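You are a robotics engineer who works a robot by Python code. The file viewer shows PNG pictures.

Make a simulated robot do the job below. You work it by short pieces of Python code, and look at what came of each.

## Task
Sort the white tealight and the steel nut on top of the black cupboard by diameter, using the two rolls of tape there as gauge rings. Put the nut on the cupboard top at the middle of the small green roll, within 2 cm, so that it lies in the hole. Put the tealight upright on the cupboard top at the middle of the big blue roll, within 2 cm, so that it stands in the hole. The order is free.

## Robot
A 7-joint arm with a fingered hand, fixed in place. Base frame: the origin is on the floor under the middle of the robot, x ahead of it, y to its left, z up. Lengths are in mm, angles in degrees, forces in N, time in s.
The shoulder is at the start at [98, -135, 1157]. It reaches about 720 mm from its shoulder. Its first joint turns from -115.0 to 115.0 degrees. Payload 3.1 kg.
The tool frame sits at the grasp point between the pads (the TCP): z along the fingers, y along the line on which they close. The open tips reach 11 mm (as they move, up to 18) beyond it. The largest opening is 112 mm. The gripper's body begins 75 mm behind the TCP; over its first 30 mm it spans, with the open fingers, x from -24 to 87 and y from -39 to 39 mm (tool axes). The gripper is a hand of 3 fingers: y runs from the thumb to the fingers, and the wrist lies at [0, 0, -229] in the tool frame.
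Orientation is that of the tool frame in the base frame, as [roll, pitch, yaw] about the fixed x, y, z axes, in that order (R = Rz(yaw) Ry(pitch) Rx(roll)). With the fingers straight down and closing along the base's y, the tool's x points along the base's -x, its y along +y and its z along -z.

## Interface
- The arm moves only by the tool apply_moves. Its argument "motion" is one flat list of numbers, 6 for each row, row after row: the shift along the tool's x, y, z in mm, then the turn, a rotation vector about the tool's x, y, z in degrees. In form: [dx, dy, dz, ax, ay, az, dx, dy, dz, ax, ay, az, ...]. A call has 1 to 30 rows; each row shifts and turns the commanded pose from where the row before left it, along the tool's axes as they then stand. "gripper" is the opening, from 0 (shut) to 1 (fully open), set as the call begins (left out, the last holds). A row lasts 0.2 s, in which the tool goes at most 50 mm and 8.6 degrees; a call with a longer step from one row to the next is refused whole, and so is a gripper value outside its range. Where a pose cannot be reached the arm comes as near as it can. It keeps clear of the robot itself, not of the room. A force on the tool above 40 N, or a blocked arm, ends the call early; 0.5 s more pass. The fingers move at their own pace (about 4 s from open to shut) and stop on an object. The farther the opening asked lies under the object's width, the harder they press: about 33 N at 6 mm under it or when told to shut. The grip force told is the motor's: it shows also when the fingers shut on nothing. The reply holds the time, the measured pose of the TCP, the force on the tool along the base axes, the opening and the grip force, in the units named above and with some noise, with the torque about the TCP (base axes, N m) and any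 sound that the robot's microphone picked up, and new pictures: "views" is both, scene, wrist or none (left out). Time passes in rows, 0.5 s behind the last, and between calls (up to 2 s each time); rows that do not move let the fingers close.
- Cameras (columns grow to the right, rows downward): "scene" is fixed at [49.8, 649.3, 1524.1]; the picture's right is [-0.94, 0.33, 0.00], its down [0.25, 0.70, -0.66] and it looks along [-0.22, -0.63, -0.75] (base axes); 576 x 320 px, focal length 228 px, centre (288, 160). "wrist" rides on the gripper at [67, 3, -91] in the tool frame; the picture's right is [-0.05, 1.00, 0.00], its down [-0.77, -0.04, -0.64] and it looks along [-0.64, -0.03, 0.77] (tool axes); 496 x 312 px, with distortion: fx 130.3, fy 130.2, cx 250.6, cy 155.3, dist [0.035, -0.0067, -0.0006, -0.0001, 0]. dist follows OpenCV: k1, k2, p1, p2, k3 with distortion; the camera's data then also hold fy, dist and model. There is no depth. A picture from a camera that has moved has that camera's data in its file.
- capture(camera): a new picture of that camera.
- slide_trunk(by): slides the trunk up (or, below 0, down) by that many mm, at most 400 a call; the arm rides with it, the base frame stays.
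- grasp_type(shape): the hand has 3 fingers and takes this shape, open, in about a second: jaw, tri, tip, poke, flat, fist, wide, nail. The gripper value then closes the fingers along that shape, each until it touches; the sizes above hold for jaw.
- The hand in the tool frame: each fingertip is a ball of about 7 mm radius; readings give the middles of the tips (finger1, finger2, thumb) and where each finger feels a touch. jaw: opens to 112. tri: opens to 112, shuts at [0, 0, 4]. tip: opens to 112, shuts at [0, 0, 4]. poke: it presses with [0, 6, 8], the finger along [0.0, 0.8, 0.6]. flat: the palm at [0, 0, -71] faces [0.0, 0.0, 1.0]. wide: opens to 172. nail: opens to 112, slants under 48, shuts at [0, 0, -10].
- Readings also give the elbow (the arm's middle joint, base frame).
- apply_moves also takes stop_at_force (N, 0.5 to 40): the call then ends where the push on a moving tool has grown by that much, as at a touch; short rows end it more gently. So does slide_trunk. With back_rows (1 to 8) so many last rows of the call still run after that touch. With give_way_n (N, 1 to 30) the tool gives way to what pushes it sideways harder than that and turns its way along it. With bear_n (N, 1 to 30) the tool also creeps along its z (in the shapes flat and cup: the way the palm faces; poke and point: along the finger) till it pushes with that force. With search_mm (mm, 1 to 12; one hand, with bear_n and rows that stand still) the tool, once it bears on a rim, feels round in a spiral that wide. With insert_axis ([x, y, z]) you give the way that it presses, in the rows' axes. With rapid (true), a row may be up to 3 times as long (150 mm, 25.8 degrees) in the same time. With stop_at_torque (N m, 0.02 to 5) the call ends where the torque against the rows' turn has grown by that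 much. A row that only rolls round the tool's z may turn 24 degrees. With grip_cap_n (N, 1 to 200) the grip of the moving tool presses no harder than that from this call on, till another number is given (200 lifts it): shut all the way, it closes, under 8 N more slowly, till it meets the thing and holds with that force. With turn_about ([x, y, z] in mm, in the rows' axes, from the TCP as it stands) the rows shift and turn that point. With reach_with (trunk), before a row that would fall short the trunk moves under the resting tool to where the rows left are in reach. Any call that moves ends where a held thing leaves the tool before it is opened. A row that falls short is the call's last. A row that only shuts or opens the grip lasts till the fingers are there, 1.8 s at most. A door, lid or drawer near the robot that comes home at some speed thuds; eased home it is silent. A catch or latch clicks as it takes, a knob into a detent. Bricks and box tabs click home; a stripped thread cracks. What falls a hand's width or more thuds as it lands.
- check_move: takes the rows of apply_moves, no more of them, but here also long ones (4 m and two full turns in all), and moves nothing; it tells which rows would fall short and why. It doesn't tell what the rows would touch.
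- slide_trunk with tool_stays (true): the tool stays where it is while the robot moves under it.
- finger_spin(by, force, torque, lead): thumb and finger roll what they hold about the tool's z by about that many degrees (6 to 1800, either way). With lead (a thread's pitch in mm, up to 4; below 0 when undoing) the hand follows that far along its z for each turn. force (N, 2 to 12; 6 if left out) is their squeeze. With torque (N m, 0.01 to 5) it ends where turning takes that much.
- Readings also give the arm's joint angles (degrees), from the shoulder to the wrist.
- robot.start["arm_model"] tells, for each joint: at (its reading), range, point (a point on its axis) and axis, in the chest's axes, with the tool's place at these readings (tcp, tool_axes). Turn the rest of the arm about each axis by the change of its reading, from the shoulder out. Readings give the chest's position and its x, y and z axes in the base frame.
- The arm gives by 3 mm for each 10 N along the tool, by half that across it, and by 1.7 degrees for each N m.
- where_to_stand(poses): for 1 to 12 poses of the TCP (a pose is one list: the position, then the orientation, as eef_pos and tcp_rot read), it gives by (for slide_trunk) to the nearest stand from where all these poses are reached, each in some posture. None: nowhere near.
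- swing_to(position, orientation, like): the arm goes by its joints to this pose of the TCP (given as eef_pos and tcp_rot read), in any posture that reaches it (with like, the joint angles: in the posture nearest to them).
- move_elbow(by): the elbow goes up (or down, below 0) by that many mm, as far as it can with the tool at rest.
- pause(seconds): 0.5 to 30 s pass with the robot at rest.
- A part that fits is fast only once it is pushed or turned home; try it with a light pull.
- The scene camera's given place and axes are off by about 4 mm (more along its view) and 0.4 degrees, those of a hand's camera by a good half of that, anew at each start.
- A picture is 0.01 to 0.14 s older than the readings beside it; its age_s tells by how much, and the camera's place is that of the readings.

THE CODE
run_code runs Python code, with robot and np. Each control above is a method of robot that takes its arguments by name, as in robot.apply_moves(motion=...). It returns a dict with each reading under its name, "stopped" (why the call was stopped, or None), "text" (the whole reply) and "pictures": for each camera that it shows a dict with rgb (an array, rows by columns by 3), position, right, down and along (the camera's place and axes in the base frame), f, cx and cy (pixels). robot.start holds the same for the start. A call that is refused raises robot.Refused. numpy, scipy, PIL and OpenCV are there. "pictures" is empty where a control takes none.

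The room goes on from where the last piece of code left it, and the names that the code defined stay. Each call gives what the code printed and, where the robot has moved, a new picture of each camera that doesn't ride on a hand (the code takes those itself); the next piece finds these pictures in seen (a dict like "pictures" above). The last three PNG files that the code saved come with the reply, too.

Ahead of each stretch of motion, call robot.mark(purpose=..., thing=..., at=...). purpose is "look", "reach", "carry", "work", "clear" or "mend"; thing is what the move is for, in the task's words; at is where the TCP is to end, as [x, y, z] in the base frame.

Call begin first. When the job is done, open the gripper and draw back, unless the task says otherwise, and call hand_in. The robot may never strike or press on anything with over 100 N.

Request:
begin()

```text
The code runs in /workdir/runs/start0.
time: 0.0
eef_pos: [373.9, -342.0, 1100.4]
tcp_rot: [179.9, -0.1, -179.8]
force: [-0.4, 0.0, 0.2]
torque: [0.0, -0.01, -0.02]
gripper_width: 112.1
finger_force: 0.1
shape: jaw
fingertips: [[10.4, 61.9, 5.1], [-10.2, 61.7, 4.3], [0.1, -62.9, 4.3]]
joint angles: [74.5, -37.7, 22.4, 89.3, 0.1, 68.3, -126.9]
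elbow: [195.1, -206.5, 1379.6]
trunk travel left (down, up): [-754.0, 236.0]
chest position: [0.4, -1.4, 1177.2]
chest axes: [[1.0, -0.0002, -0.0005], [0.0002, 1.0, 0.001], [0.0005, -0.001, 1.0]]
at 0 s; pictures: scene
```

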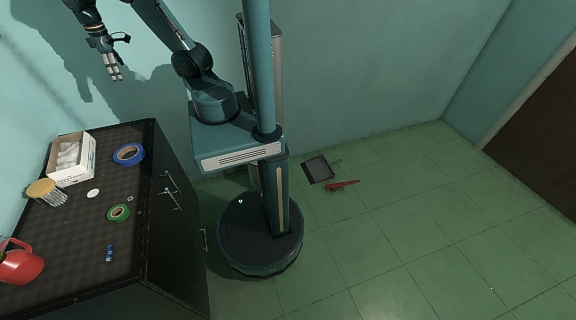

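```python
from PIL import Image
import cv2
print(robot.start.keys())
print(robot.start['arm_model'])
s=robot.capture(camera='scene'); w=robot.capture(camera='wrist')
print(s['text']); 
ps=s['pictures']['scene']; pw=w['pictures']['wrist']
print({k:v for k,v in ps.items() if k!='rgb'})
print({k:v for k,v in pw.items() if k!='rgb'})
Image.fromarray(ps['rgb']).crop((0,100,220,320)).resize((1100,1100),Image.BICUBIC).save('s.png')
Image.fromarray(pw['rgb']).resize((496*3,312*3),Image.BICUBIC).save('w.png')
```

```text
dict_keys(['stopped', 'text', 'time', 'eef_pos', 'tcp_rot', 'force', 'torque', 'gripper_width', 'finger_force', 'shape', 'fingertips', 'joint angles', 'elbow', 'trunk travel left (down, up)', 'chest position', 'chest axes', 'pictures', 'arm_model'])
{'at': [74.45, -37.65, 22.36, 89.31, 0.06, 68.29, -126.95], 'range': [[-112.0, 112.0], [-135.0, 135.0], [-18.0, 155.0], [2.0, 147.0], [-164.0, 164.0], [-115.0, 115.0], [-172.0, 172.0]], 'point': [[59.4, 1.1, -99.9], [96.9, -133.7, -19.7], [96.9, -133.7, 0.3], [193.3, -205.6, 205.5], [257.3, -253.5, 209.8], [372.2, -339.5, 152.9], [372.4, -339.6, 82.9]], 'axis': [[0.0005, -0.001, -1.0], [0.0005, -0.001, -1.0], [0.599, 0.8007, -0.0005], [0.599, 0.8007, -0.0005], [0.7444, -0.5571, -0.3682], [0.5993, 0.8005, 0.0004], [0.0017, -0.0008, -1.0]], 'slides': [False, False, False, False, False, False, False], 'tcp': [372.6, -339.7, -75.8], 'tool_axes': [[-1.0, -0.0022, -0.0017], [-0.0022, 1.0, -0.0008], [0.0017, -0.0008, -1.0]]}
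taken
{'position': array([  49.8,  649.3, 1524.1]), 'right': array([-0.9423,  0.3349,  0.    ]), 'down': array([ 0.2503,  0.7043, -0.6643]), 'along': array([-0.2224, -0.6259, -0.7475]), 'f': 228.5, 'cx': 288.0, 'cy': 160.0, 'age_s': 0.093}
{'position': array([ 308.1, -339. , 1192.1]), 'right': array([ 4.42e-02,  9.99e-01, -4.00e-04]), 'down': array([ 0.7711, -0.0339,  0.6359]), 'along': array([ 0.6353, -0.0285, -0.7718]), 'f': 130.3, 'cx': 250.6, 'cy': 155.3, 'fy': 130.2, 'dist': array([ 0.035 , -0.0067, -0.0006, -0.0001,  0.    ]), 'model': 'radial', 'age_s': 0.093}
at 0 s; pictures: s.png, w.png
```

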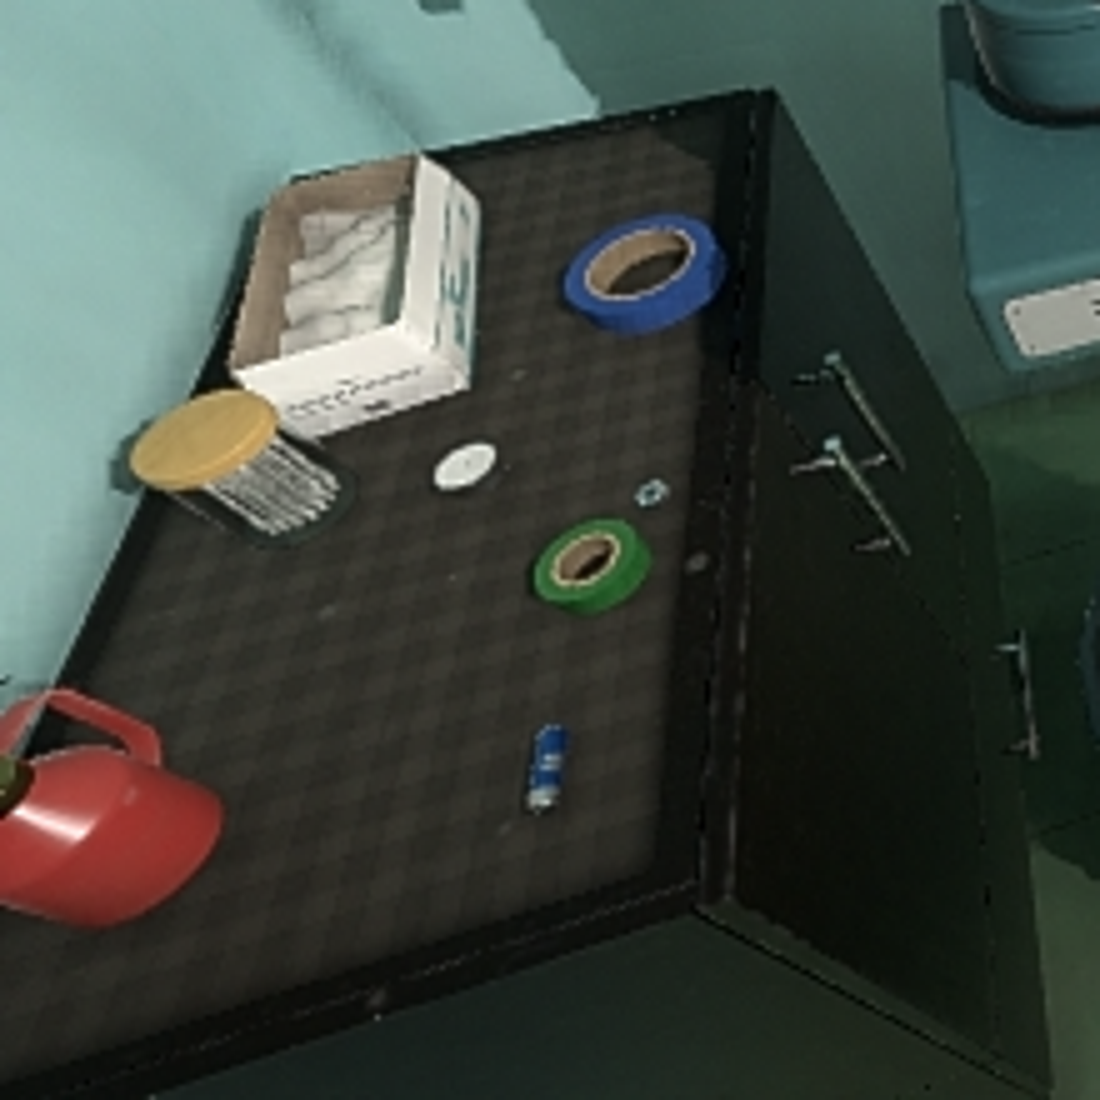

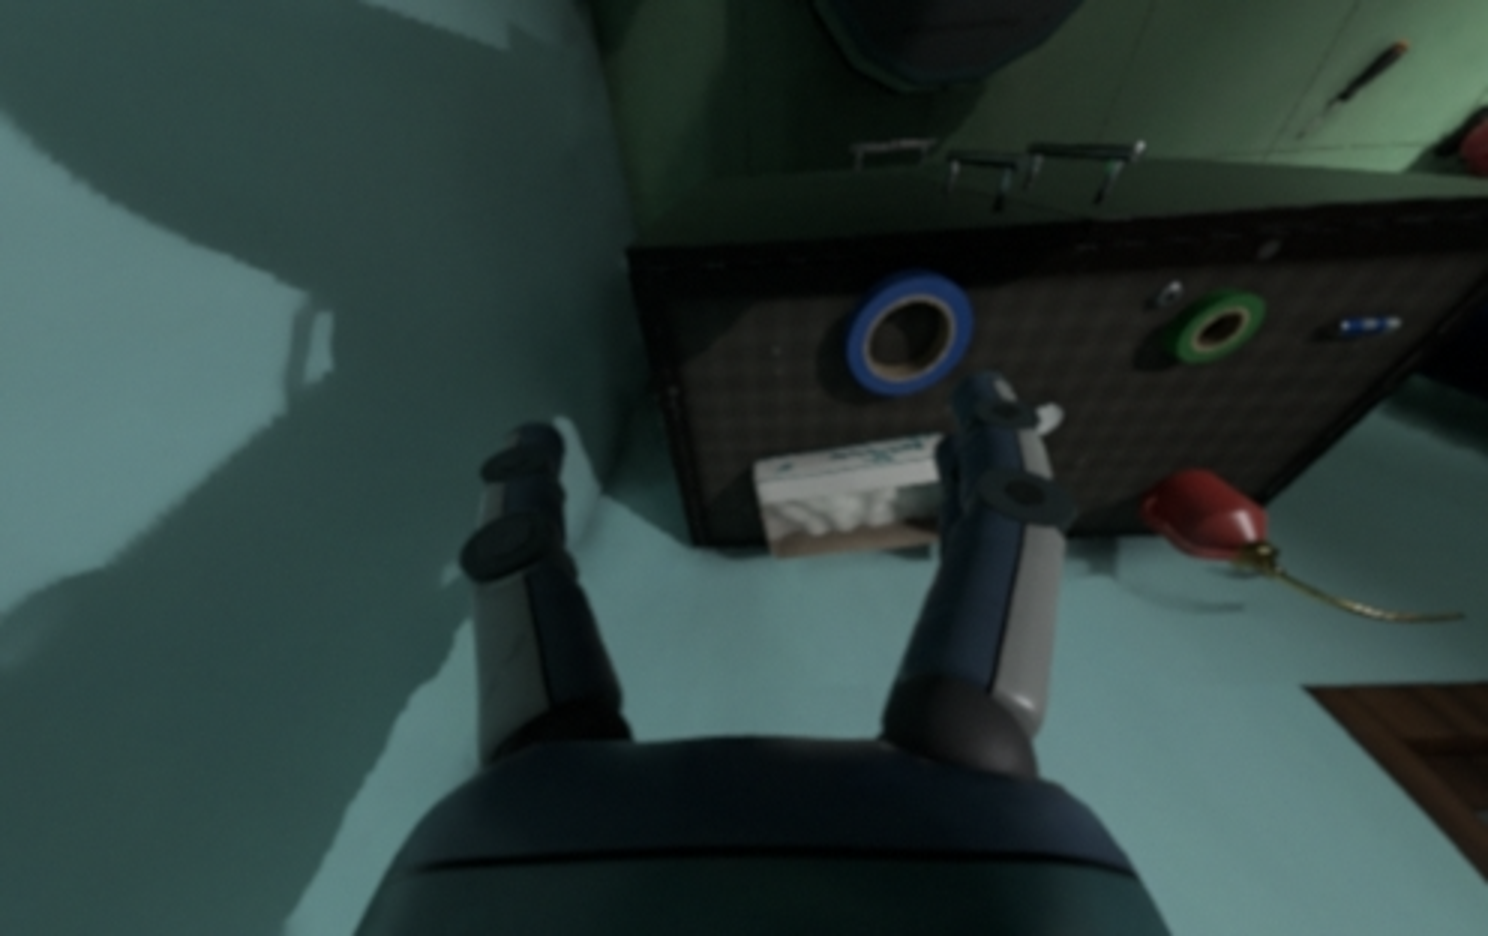

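```python
from scipy.spatial.transform import Rotation as Rot
def cap(cam,n=6):
    ims=[]
    for i in range(n):
        p=robot.capture(camera=cam)['pictures'][cam]; ims.append(p)
    q=dict(ims[-1]); q['rgb']=np.mean([p['rgb'].astype(float) for p in ims],0)
    for k in ['position','right','down','along']:
        q[k]=np.mean([p[k] for p in ims],0)
    return q
def ray(p,u,v):
    if 'dist' in p:
        K=np.array([[p['f'],0,p['cx']],[0,p['fy'],p['cy']],[0,0,1.]])
        x,y=cv2.undistortPointsIter(np.array([[[u,v]]],float),K,np.array(p['dist'],float),None,None,(3,100,1e-9))[0,0]
    else:
        x,y=(u-p['cx'])/p['f'],(v-p['cy'])/p['f']
    d=x*p['right']+y*p['down']+p['along']
    return np.array(p['position'],float),d/np.linalg.norm(d)
def proj(p,X):
    X=np.atleast_2d(np.array(X,float))-p['position']
    c=np.stack([X@p['right'],X@p['down'],X@p['along']],1)
    x=c[:,0]/c[:,2];y=c[:,1]/c[:,2]
    if 'dist' in p:
        k1,k2,p1,p2,k3=p['dist'];r=x*x+y*y;g=1+k1*r+k2*r*r+k3*r**3
        x,y=x*g+2*p1*x*y+p2*(r+2*x*x),y*g+p1*(r+2*y*y)+2*p2*x*y
    return np.stack([p['f']*x+p['cx'],p.get('fy',p['f'])*y+p['cy']],1)
def onz(p,u,v,z):
    o,d=ray(p,u,v);return o+d*(z-o[2])/d[2]
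def tri(*rs):
    A=np.zeros((3,3));b=np.zeros(3)
    for o,d in rs:
        M=np.eye(3)-np.outer(d,d);A+=M;b+=M@o
    X=np.linalg.solve(A,b)
    return X,[round(float(np.linalg.norm(np.cross(X-o,d))),1) for o,d in rs]
def crop(p,box,k,name,gamma=0.7,pts=None):
    im=(255*(np.clip(p['rgb'],0,255)/255.)**gamma).astype(np.uint8)
    x0,y0,x1,y1=box
    im=cv2.resize(im[y0:y1,x0:x1],None,fx=k,fy=k,interpolation=cv2.INTER_CUBIC)
    if pts is not None:
        for u,v in pts:
            cv2.circle(im,(int(round((u-x0+.5)*k-.5)),int(round((v-y0+.5)*k-.5))),1,(255,0,0),-1)
    Image.fromarray(im).save(name)
S0=cap('scene',8);W0=cap('wrist',8)
crop(S0,(80,135,155,230),12,'s.png')
crop(W0,(270,75,480,150),7,'w.png')
for n,a,b in [('blue',(640,262),(908,335)),('green',(586,556),(1224,326)),('nut',(652,491),(1170,293)),('bat',(547,768),(1370,325)),('corner',(775,90),(628,250))]:
    print(n,tri(ray(S0,a[0]/5-.5,a[1]/5+100-.5),ray(W0,b[0]/3-.5,b[1]/3-.5)))
```

```text
blue (array([ 458.03732261, -199.74746371,  828.99638267]), [4.5, 4.5])
green (array([467.19555867,  86.77962768, 824.16871853]), [4.0, 4.0])
nut (array([438.23649108,  32.98762693, 810.75805191]), [3.1, 3.1])
bat (array([476.8509489 , 230.74685647, 814.31628486]), [3.3, 3.3])
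corner (array([ 376.24365792, -452.40286159,  802.44181965]), [0.8, 0.8])
at 0 s; pictures: s.png, w.png
```

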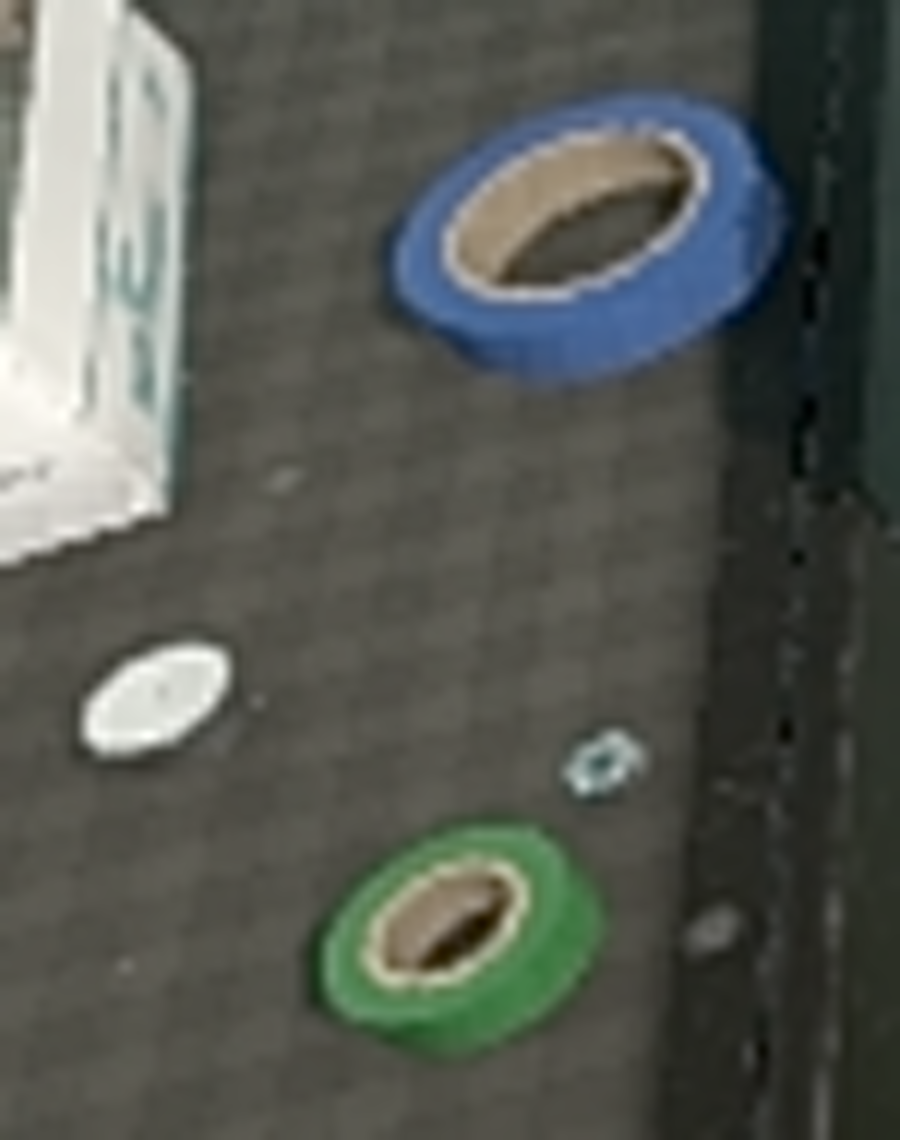

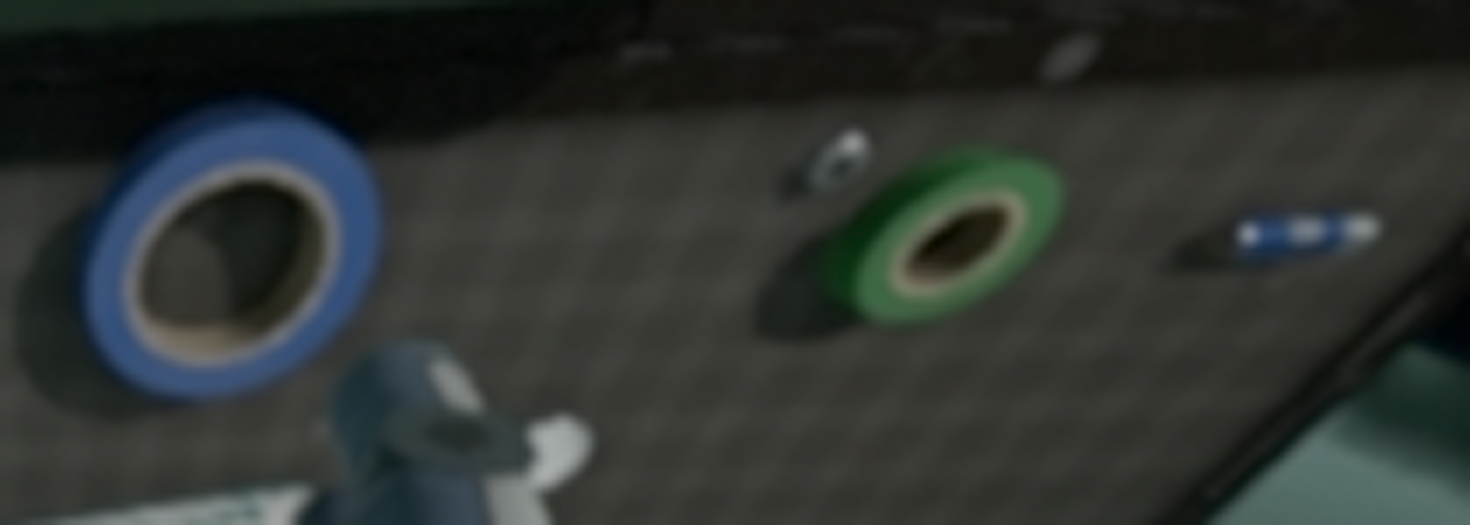

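```python
def cs(u,v):return (80+(u+.5)/12-.5,135+(v+.5)/12-.5)
def cw(u,v):return (270+(u+.5)/7-.5,75+(v+.5)/7-.5)
def circ(P):
    P=np.array(P)[:,:2];A=np.c_[2*P,np.ones(len(P))];s=np.linalg.lstsq(A,(P**2).sum(1),rcond=None)[0]
    r=np.sqrt(s[2]+s[0]**2+s[1]**2);return s[:2].round(1),round(2*r,1),np.round(np.linalg.norm(P-s[:2],axis=1)-r,1)
print('blue in',circ([onz(S0,*cs(*q),828) for q in [(458,250),(500,185),(570,145),(640,136),(695,170),(670,225),(600,272),(520,290),(470,275)]]))
print('blue in w',circ([onz(W0,*cw(*q),828) for q in [(138,290),(170,215),(250,180),(310,200),(325,245),(290,320),(210,355),(155,335)]]))
print('green in',circ([onz(S0,*cs(*q),823) for q in [(381,950),(410,895),(470,868),(510,890),(495,935),(450,965),(410,974)]]))
print('green out',circ([onz(S0,*cs(*q),823) for q in [(322,975),(360,890),(440,835),(510,822),(560,870),(540,940),(460,1005),(370,1025)]]))
print('green in w',circ([onz(W0,*cw(*q),823) for q in [(905,270),(935,225),(990,203),(1013,218),(985,262),(930,285)]]))
print('tea',circ([onz(S0,*cs(*q),818) for q in [(82,725),(115,672),(190,643),(232,670),(205,720),(160,748),(110,757)]]))
print('nut',circ([onz(S0,*cs(*q),811) for q in [(565,775),(590,740),(625,733),(643,755),(620,790),(585,797)]]))
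for n,q,z in [('box1',(470,388),803),('box2',(320,438),803),('box3',(483,210),803),('jar',(290,500),803)]:
    print(n,onz(S0,q[0]/5-.5,q[1]/5+99.5,z))
print(robot.where_to_stand(poses=[[438,33,810,180,0,180],[467,87,830,180,0,180],[458,-200,815,180,0,180],[565,-20,815,180,0,180],[438,33,950,180,0,180]]))
```

```text
blue in (array([ 463.1, -201.2]), np.float64(74.1), array([ 0.5, -1.6,  0. ,  0.4,  1.1, -0.8, -1. ,  0.4,  0.9]))
blue in w (array([ 460.4, -198.6]), np.float64(72.9), array([-0.2,  0.6, -0.6,  0.2, -0.1,  0.3, -0.1, -0. ]))
green in (array([472.1,  86.9]), np.float64(33.4), array([ 0. , -0.2,  0.2, -0.1,  0.2, -0.4,  0.3]))
green out (array([472.9,  87. ]), np.float64(62.8), array([-0.7, -0.8,  0.4,  1.2, -1. , -0.4,  0.1,  1.1]))
green in w (array([467.4,  85.7]), np.float64(33.0), array([-0. ,  0.3, -0.3, -0.1,  0.4, -0.3]))
tea (array([568.6, -30.4]), np.float64(41.0), array([-0.8,  0.4,  0.1, -0.3, -0.1,  0.2,  0.4]))
nut (array([441.3,  35.2]), np.float64(23.0), array([-0.6,  0.8, -0.1, -0.8,  0.9, -0.3]))
box1 [ 591.08664453 -127.01917002  803.        ]
box2 [ 689.56812523 -111.17804521  803.        ]
box3 [ 620.16138505 -352.93925498  803.        ]
jar [694.87188998 -54.77976724 803.        ]
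{'stopped': None, 'text': 'by: None', 'by': None, 'pictures': {}}
at 0 s; pictures: scene
```

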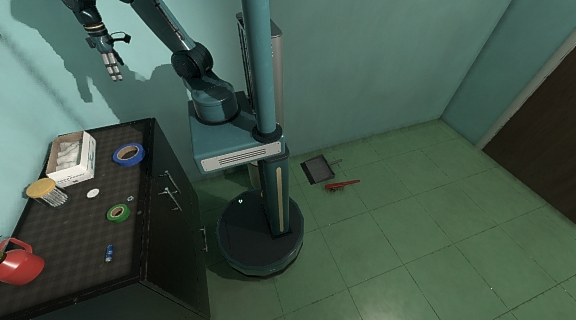

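```python
for P in [[438,33,810],[467,87,830],[458,-200,815],[565,-30,815],[438,33,950]]:
    print(P,[(yaw,robot.where_to_stand(poses=[P+[180,0,yaw]])['by']) for yaw in [90,120,150,180,-150,-120,-90]])
```

```text
[438, 33, 810] [(90, -100.0), (120, -100.0), (150, -100.0), (180, -100.0), (-150, -100.0), (-120, -100.0), (-90, -100.0)]
[467, 87, 830] [(90, -100.0), (120, -100.0), (150, -100.0), (180, -100.0), (-150, -100.0), (-120, -100.0), (-90, -100.0)]
[458, -200, 815] [(90, 0.0), (120, 0.0), (150, 0.0), (180, 0.0), (-150, 0.0), (-120, 0.0), (-90, 0.0)]
[565, -30, 815] [(90, None), (120, None), (150, None), (180, None), (-150, None), (-120, None), (-90, None)]
[438, 33, 950] [(90, 0.0), (120, 0.0), (150, 0.0), (180, 0.0), (-150, 0.0), (-120, 0.0), (-90, 0.0)]
at 0 s; pictures: scene
```

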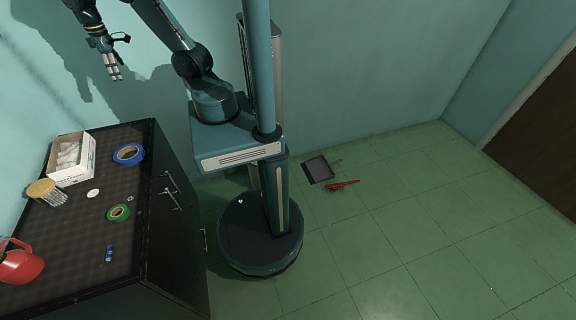

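```python
def Rm(rpy): return Rot.from_euler('xyz',rpy,degrees=True)
def rows_from(p0,R0,poses):
    out=[];p=np.array(p0,float);R=R0
    for q,Q in poses:
        out+=list(R.inv().apply(np.array(q,float)-p))+list((R.inv()*Q).as_rotvec(degrees=True))
        p=np.array(q,float);R=Q
    return [float(x) for x in out]
p0=robot.start['eef_pos'];R0=Rm(robot.start['tcp_rot'])
D=Rm([180,0,180])
for P in [[438,33,810],[467,87,830],[458,-200,815],[565,-30,815]]:
    r=robot.check_move(motion=rows_from(p0,R0,[(np.array(P)+[0,0,100],D),(P,D)]))
    print(P,r['text'])
for lean in [5,10,15,20,30]:
    Q=Rot.from_euler('y',-lean,degrees=True)*D
    print(lean,Q.apply([0,0,1]),robot.where_to_stand(poses=[[565,-30,815]+list(Q.as_euler('xyz',degrees=True))])['by'])
```

```text
[438, 33, 810] every row is in reach
fingertips at the last pose, as now bent (base frame): [[429.0, 96.0, 804.0], [449.0, 96.0, 805.0], [439.0, -29.0, 806.0]]
[467, 87, 830] every row is in reach
fingertips at the last pose, as now bent (base frame): [[458.0, 150.0, 824.0], [478.0, 150.0, 824.0], [468.0, 25.0, 826.0]]
[458, -200, 815] every row is in reach
fingertips at the last pose, as now bent (base frame): [[448.0, -137.0, 810.0], [468.0, -137.0, 810.0], [458.0, -262.0, 811.0]]
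[565, -30, 815] every row is in reach
fingertips at the last pose, as now bent (base frame): [[556.0, 32.0, 810.0], [576.0, 32.0, 810.0], [565.0, -93.0, 811.0]]
5 [ 8.71557427e-02  1.22464680e-16 -9.96194698e-01] -100.0
10 [ 1.73648178e-01  1.22464680e-16 -9.84807753e-01] -100.0
15 [ 2.58819045e-01  1.22464680e-16 -9.65925826e-01] -100.0
20 [ 3.42020143e-01  1.22464680e-16 -9.39692621e-01] -100.0
30 [ 5.00000000e-01  1.22464680e-16 -8.66025404e-01] -100.0
at 0 s; pictures: scene
```

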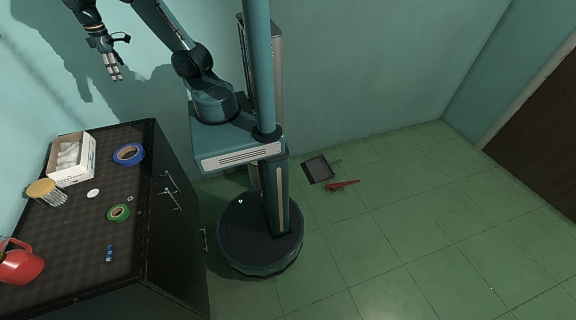

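```python
from scipy.interpolate import CubicSpline
from scipy.spatial.transform import Slerp
last=robot.start
def show(r):
    print(r['text'])
def path_rows(ctrl,Q,step=38,rstep=7,n=None,start=None,rot_span=(0,1)):
    """Bezier from present pose through control points, eased"""
    p0,R0=start if start else (np.array(last['eef_pos'],float),Rm(last['tcp_rot']))
    C=np.array([p0]+[np.array(c,float) for c in ctrl])
    from math import comb
    t=np.linspace(0,1,400);m=len(C)-1
    B=sum(np.outer(comb(m,i)*t**i*(1-t)**(m-i),C[i]) for i in range(m+1))
    L=np.r_[0,np.cumsum(np.linalg.norm(np.diff(B,axis=0),axis=1))]
    ang=np.degrees((R0.inv()*Q).magnitude())/(rot_span[1]-rot_span[0])
    if n is None: n=int(max(3,np.ceil(1.4*L[-1]/step),np.ceil(1.4*ang/rstep)))
    v=np.minimum(1,np.minimum(np.arange(n)+.6,n-np.arange(n)-.4)/(0.28*n));s=np.cumsum(v)/v.sum()
    sl=Slerp([0,1],Rot.concatenate([R0,Q]))
    poses=[(np.array([np.interp(x*L[-1],L,B[:,k]) for k in range(3)]),sl(float(np.clip((x-rot_span[0])/(rot_span[1]-rot_span[0]),0,1)))) for x in s]
    return rows_from(p0,R0,poses),poses
def go(rows,**kw):
    global last
    last=robot.apply_moves(motion=rows,**kw);show(last);return last
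Qn=Rm([180,0,-120])
rows,poses=path_rows([[420,-120,1060],[439,33,980],[439,33,865]],Qn,step=45)
print(len(rows)//6,robot.check_move(motion=rows)['text'])
robot.mark(purpose='reach',thing='steel nut',at=[439,33,865])
last=robot.grasp_type(shape='nail');show(last)
rows,poses=path_rows([[420,-120,1060],[439,33,980],[439,33,865]],Qn,step=45)
go(rows,gripper=30/112)
W1=cap('wrist',8);S1=cap('scene',4);r1=last
crop(W1,(0,0,496,312),3,'w.png')
crop(S1,(70,110,190,240),8,'s.png')
```

```text
15 every row is in reach
fingertips at the last pose, as now bent (base frame): [[381.0, 56.0, 860.0], [391.0, 73.0, 860.0], [494.0, 2.0, 861.0]]
time: 0.9
eef_pos: [374.0, -341.8, 1100.7]
tcp_rot: [179.9, -0.1, -179.8]
force: [1.3, 0.5, 0.3]
torque: [0.0, -0.01, 0.01]
gripper_width: 112.1
finger_force: 0.1
shape: nail
fingertips: [[10.4, 61.9, 5.1], [-10.2, 61.7, 4.3], [0.1, -62.9, 4.3]]
joint angles: [74.4, -37.6, 22.4, 89.2, 0.1, 68.4, -127.0]
elbow: [195.1, -206.5, 1379.6]
trunk travel left (down, up): [-754.0, 236.0]
chest position: [0.4, -1.4, 1177.2]
chest axes: [[1.0, 0.0, -0.0005], [0.0, 1.0, 0.001], [0.0005, -0.001, 1.0]]
time: 5.1
eef_pos: [440.4, 32.3, 866.1]
tcp_rot: [180.0, -0.3, -120.1]
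force: [0.3, -0.6, 0.5]
torque: [-0.02, 0.01, 0.0]
gripper_width: 30.5
finger_force: 0.1
shape: nail
fingertips: [[9.8, 22.3, -9.3], [-9.7, 21.7, -9.2], [-0.1, -23.0, -9.0]]
joint angles: [46.6, -71.9, 51.7, 108.7, -0.4, 19.7, -124.1]
elbow: [343.2, -15.1, 1297.3]
joints allow a turn about the tool's z of: [300.0, -50.0]
trunk travel left (down, up): [-754.0, 236.0]
chest position: [1.7, 0.8, 1177.8]
chest axes: [[1.0, 0.0, -0.0014], [0.0, 1.0, -0.0006], [0.0014, 0.0006, 1.0]]
at 5 s; pictures: scene, w.png, s.png
```

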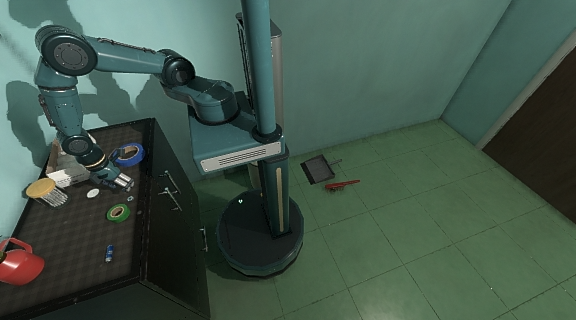

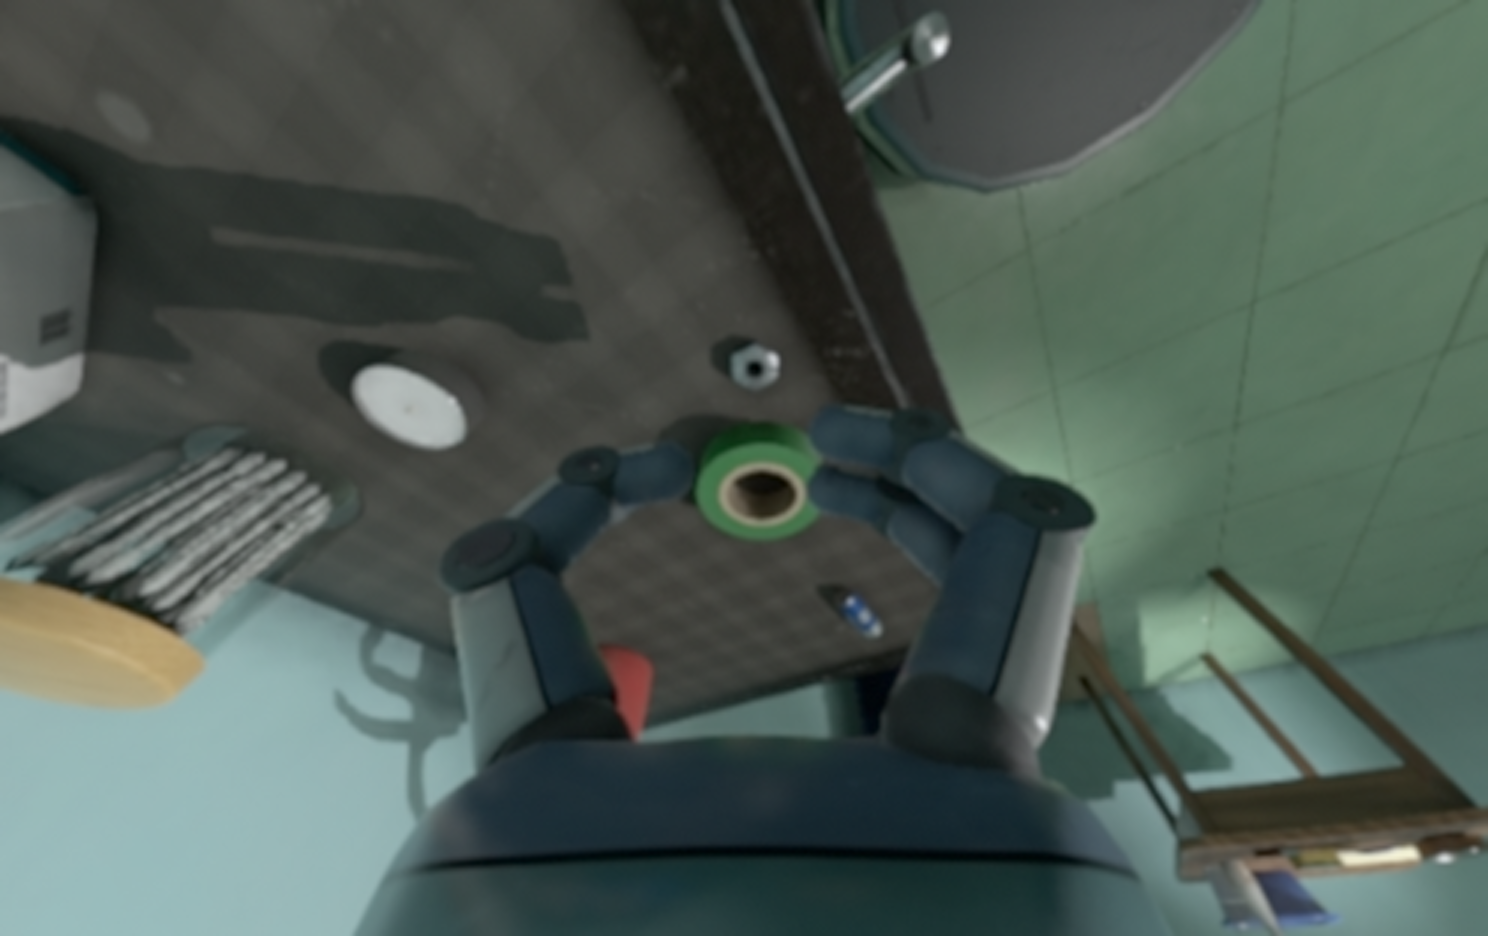

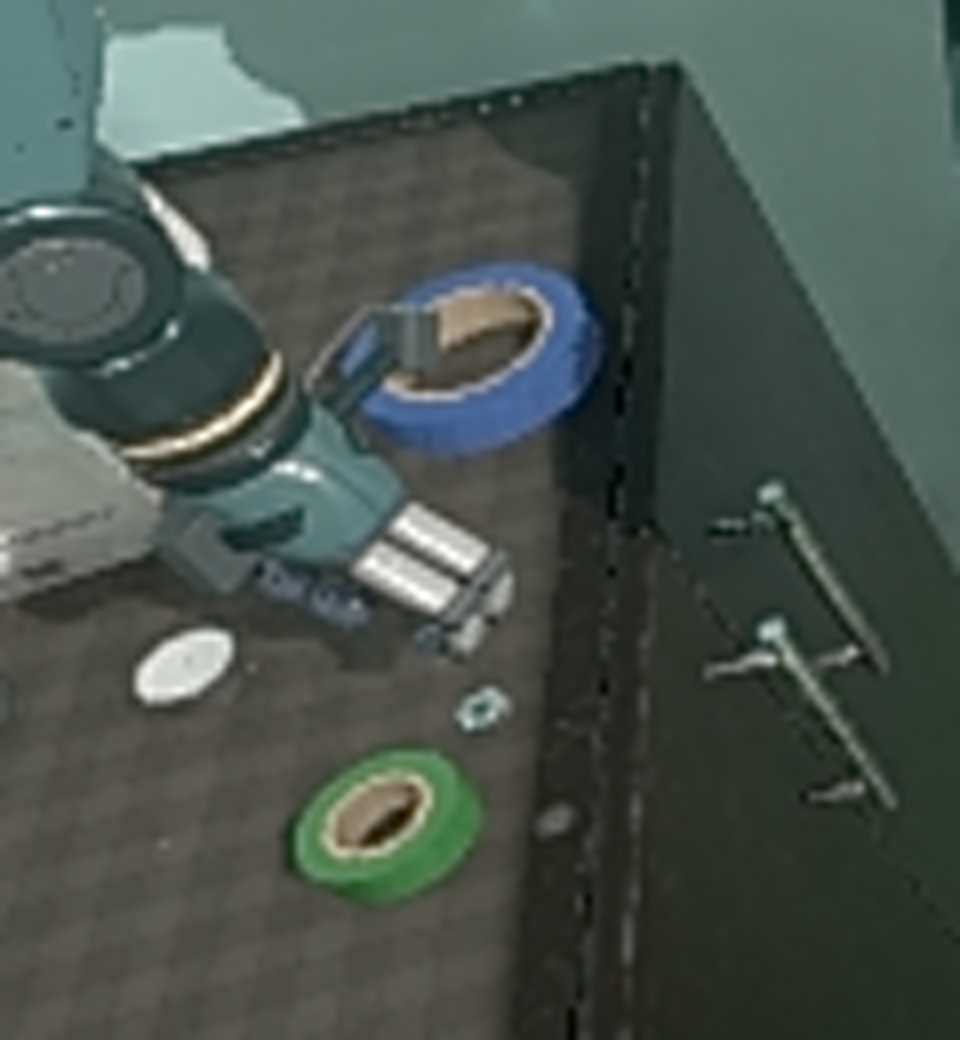

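```python
W1=cap('wrist',16)
def ortho(p,c,z,half,k,name,gamma=0.7,circles=()):
    g=np.arange(-half*k,half*k+1)/k
    # picture: up=+x, left=+y
    X,Y=np.meshgrid(c[0]-g,c[1]-g,indexing='ij')
    uv=proj(p,np.c_[X.ravel(),Y.ravel(),np.full(X.size,z)]).astype(np.float32)
    im=cv2.remap(p['rgb'].astype(np.float32),uv[:,0].reshape(X.shape),uv[:,1].reshape(X.shape),cv2.INTER_CUBIC)
    im=(255*(np.clip(im,0,255)/255.)**gamma).astype(np.uint8)
    for (x,y,r) in circles:
        cv2.circle(im,(int(round((c[1]-y+half)*k)),int(round((c[0]-x+half)*k))),int(round(r*k)),(255,0,0),1)
    if name:Image.fromarray(im).save(name)
    return im
crop(W1,(220,105,290,190),12,'w.png')
crop(W1,(100,105,175,160),12,'t.png')
ortho(W1,(439,33),812,25,16,'o.png')
print({k:v for k,v in W1.items() if k!='rgb'})
```

```text
{'position': array([404.7, -22.3, 958.4]), 'right': array([-8.402e-01,  5.423e-01, -6.000e-04]), 'down': array([0.4202, 0.6516, 0.6316]), 'along': array([ 0.3429,  0.5304, -0.7754]), 'f': 130.3, 'cx': 250.6, 'cy': 155.3, 'fy': 130.2, 'dist': array([ 0.035 , -0.0067, -0.0006, -0.0001,  0.    ]), 'model': 'radial', 'age_s': 0.102}
at 5 s; pictures: w.png, t.png, o.png
```

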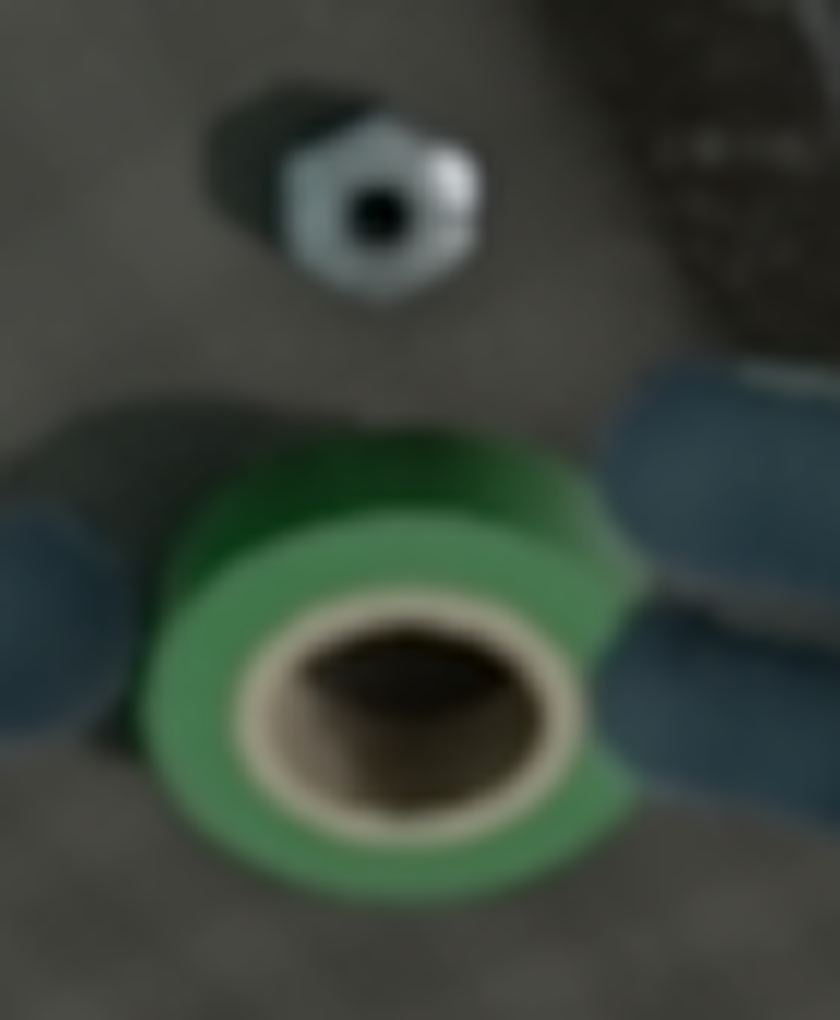

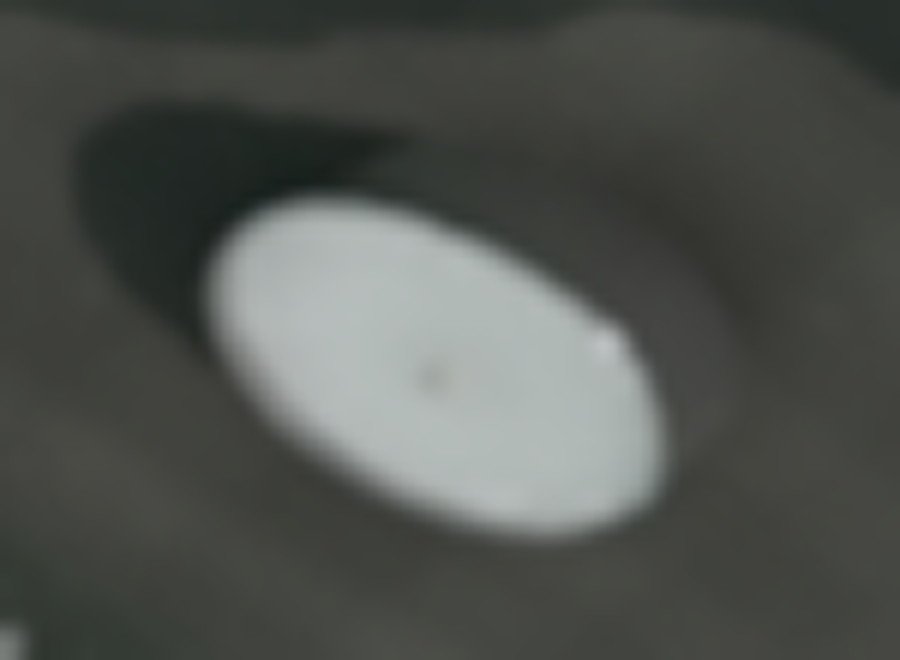

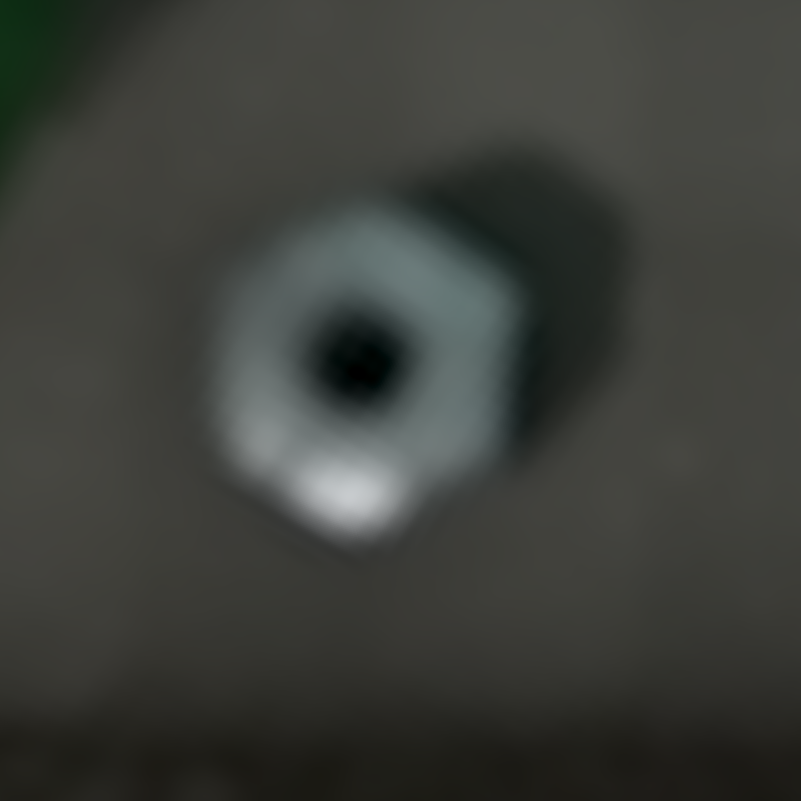

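```python
def sph_outline(p,c,r,n=60):
    d=c-p['position'];L=np.linalg.norm(d);d/=L
    a=np.cross(d,[0,0,1.]);a/=np.linalg.norm(a);b=np.cross(d,a)
    t=np.linspace(0,2*np.pi,n,endpoint=False)
    return proj(p,c+r/np.sqrt(1-(r/L)**2)*(np.outer(np.cos(t),a)+np.outer(np.sin(t),b)))
def tips(r): return np.array(r['eef_pos'])+Rm(r['tcp_rot']).apply(np.array(r['fingertips']))
pts=np.vstack([sph_outline(W1,c,7.2) for c in tips(r1)])
crop(W1,(195,125,305,185),12,'w.png',pts=pts,gamma=0.6)
pts=np.vstack([sph_outline(W0,c,7.2) for c in tips(robot.start)])
crop(W0,(150,110,370,200),6,'w0.png',pts=pts,gamma=0.6)
def c1(u,v):return (220+(u+.5)/12-.5,105+(v+.5)/12-.5)
def ct(u,v):return (100+(u+.5)/12-.5,105+(v+.5)/12-.5)
print('nut',tri(ray(W1,*c1(379,214)),ray(W0,*cw(842,162))),tri(ray(W1,*c1(379,214)),ray(S0,*cs(602,764))))
gi=[(268,720),(405,620),(547,720),(408,817),(308,650),(507,650),(508,788),(310,790)]
for z in [818,820,823,826]:
    print(z,'green',circ([onz(W1,*c1(*q),z) for q in gi]), circ([onz(W0,*cw(*q),z) for q in [(905,270),(935,225),(990,203),(1013,218),(985,262),(930,285)]])[0],circ([onz(S0,*cs(*q),z) for q in [(381,950),(410,895),(470,868),(510,890),(495,935),(450,965),(410,974)]])[0])
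    print(z,'tea',circ([onz(W1,*ct(*q),z) for q in [(208,290),(320,196),(480,240),(620,340),(666,460),(550,541),(400,500),(270,412)]]))
print(Rm(r1['tcp_rot']).inv().apply(W1['position']-r1['eef_pos']),R0.inv().apply(W0['position']-p0))
```

```text
nut (array([440.43282642,  37.83429385, 806.17616129]), [2.3, 2.3]) (array([441.37686036,  35.42005737, 811.97023157]), [0.1, 0.1])
818 green (array([473.1,  91.5]), np.float64(33.8), array([ 0.3, -0.2,  0.2, -0.4,  0.1, -0.2,  0.2, -0. ])) [469.6  91.5] [475.1  82.9]
818 tea (array([567.2, -26.3]), np.float64(39.6), array([-0.1,  0.2, -0.3,  0.2, -0.2,  0.3, -0.3,  0.1]))
820 green (array([472.1,  89.8]), np.float64(33.3), array([ 0.3, -0.2,  0.2, -0.4,  0.1, -0.2,  0.2, -0. ])) [468.7  89.2] [473.9  84.5]
820 tea (array([564.9, -26.2]), np.float64(39.0), array([-0.1,  0.2, -0.3,  0.2, -0.2,  0.3, -0.3,  0.1]))
823 green (array([470.7,  87.4]), np.float64(32.6), array([ 0.3, -0.2,  0.2, -0.4,  0.1, -0.2,  0.2, -0. ])) [467.4  85.7] [472.1  86.9]
823 tea (array([561.5, -26.2]), np.float64(38.2), array([-0.1,  0.2, -0.3,  0.2, -0.2,  0.3, -0.3,  0.1]))
826 green (array([469.2,  85. ]), np.float64(31.9), array([ 0.2, -0.2,  0.2, -0.4,  0.1, -0.1,  0.2, -0. ])) [466.1  82.3] [470.3  89.3]
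826 tea (array([558. , -26.1]), np.float64(37.3), array([-0.1,  0.2, -0.3,  0.2, -0.2,  0.2, -0.3,  0.1]))
[ 65.6235874    3.50341947 -91.9576578 ] [ 65.94907358   3.38950763 -91.57926038]
at 5 s; pictures: w.png, w0.png
```

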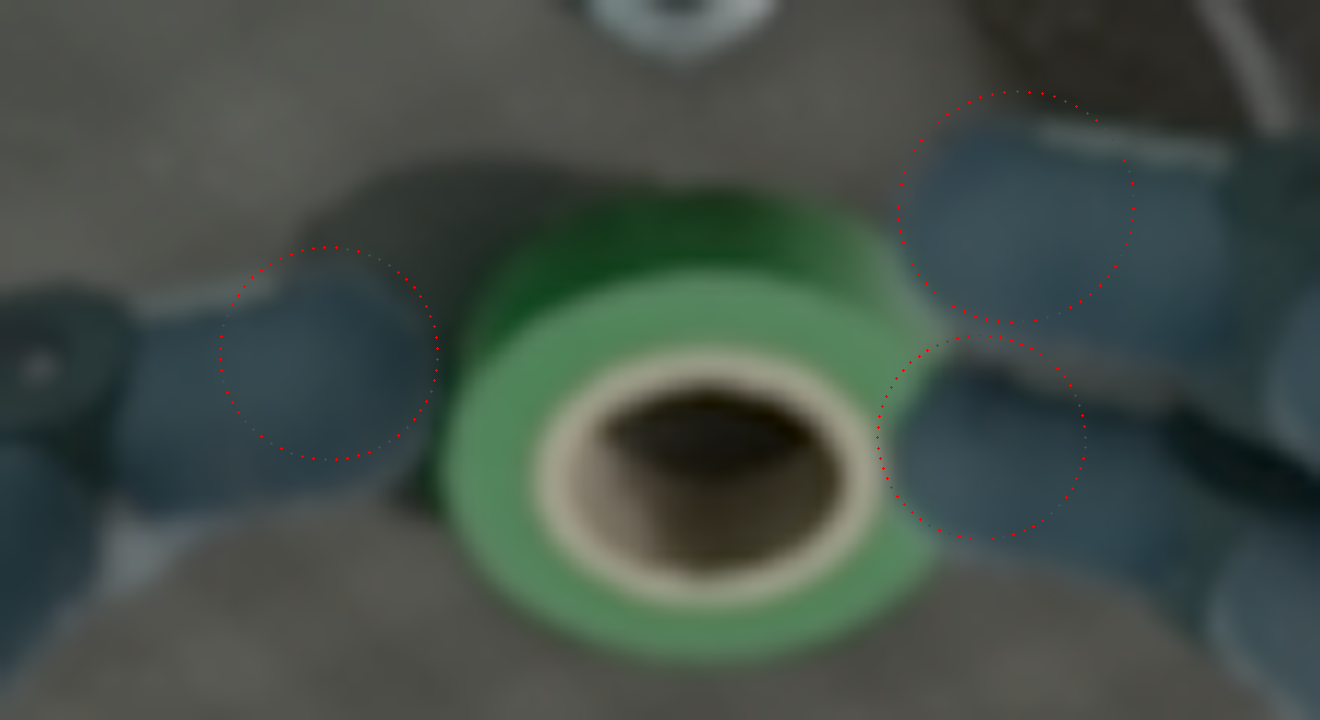

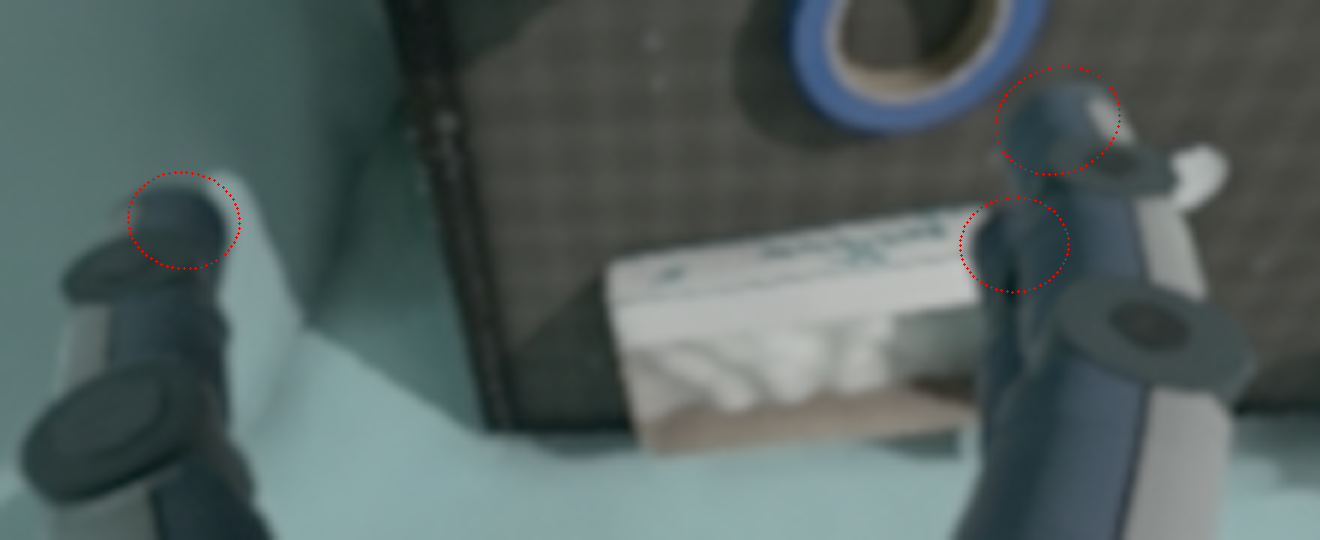

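```python
def fix(p,r):
    q=dict(p);q['position']=p['position']+Rm(r['tcp_rot']).apply([1.6,0,1.3]);return q
Qn=Rm([180,0,-124])
robot.mark(purpose='reach',thing='steel nut',at=[440.3,34,808])
rows,poses=path_rows([[440.3,34,808]],Qn,n=6)
go(rows,stop_at_force=5)
r2=last;W2=fix(cap('wrist',10),r2)
pts=np.vstack([sph_outline(W2,c,7) for c in tips(r2)])
crop(W2,(195,120,315,250),9,'w.png',pts=pts,gamma=0.6)
ortho(W2,(440,34),812,35,12,'o.png',circles=[(c[0],c[1],7) for c in tips(r2)])
print(Rm(r2['tcp_rot']).inv().apply(W2['position']-r2['eef_pos']))
```

```text
time: 7.8
eef_pos: [439.9, 35.5, 807.0]
tcp_rot: [-179.9, 0.1, -123.7]
force: [-0.7, 0.3, 0.7]
torque: [-0.02, 0.04, -0.02]
gripper_width: 30.5
finger_force: 0.0
shape: nail
fingertips: [[9.8, 22.3, -9.3], [-9.7, 21.7, -9.2], [-0.1, -23.0, -9.0]]
joint angles: [44.1, -69.7, 64.0, 103.7, -0.2, 12.0, -120.5]
elbow: [365.5, -0.7, 1251.2]
joints allow a turn about the tool's z of: [360.0, -50.0]
trunk travel left (down, up): [-754.0, 236.0]
chest position: [1.9, 1.0, 1177.8]
chest axes: [[1.0, 0.0, -0.0016], [0.0, 1.0, -0.0008], [0.0016, 0.0008, 1.0]]
[ 68.55875226   3.87689548 -90.82391208]
at 8 s; pictures: scene, w.png, o.png
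```

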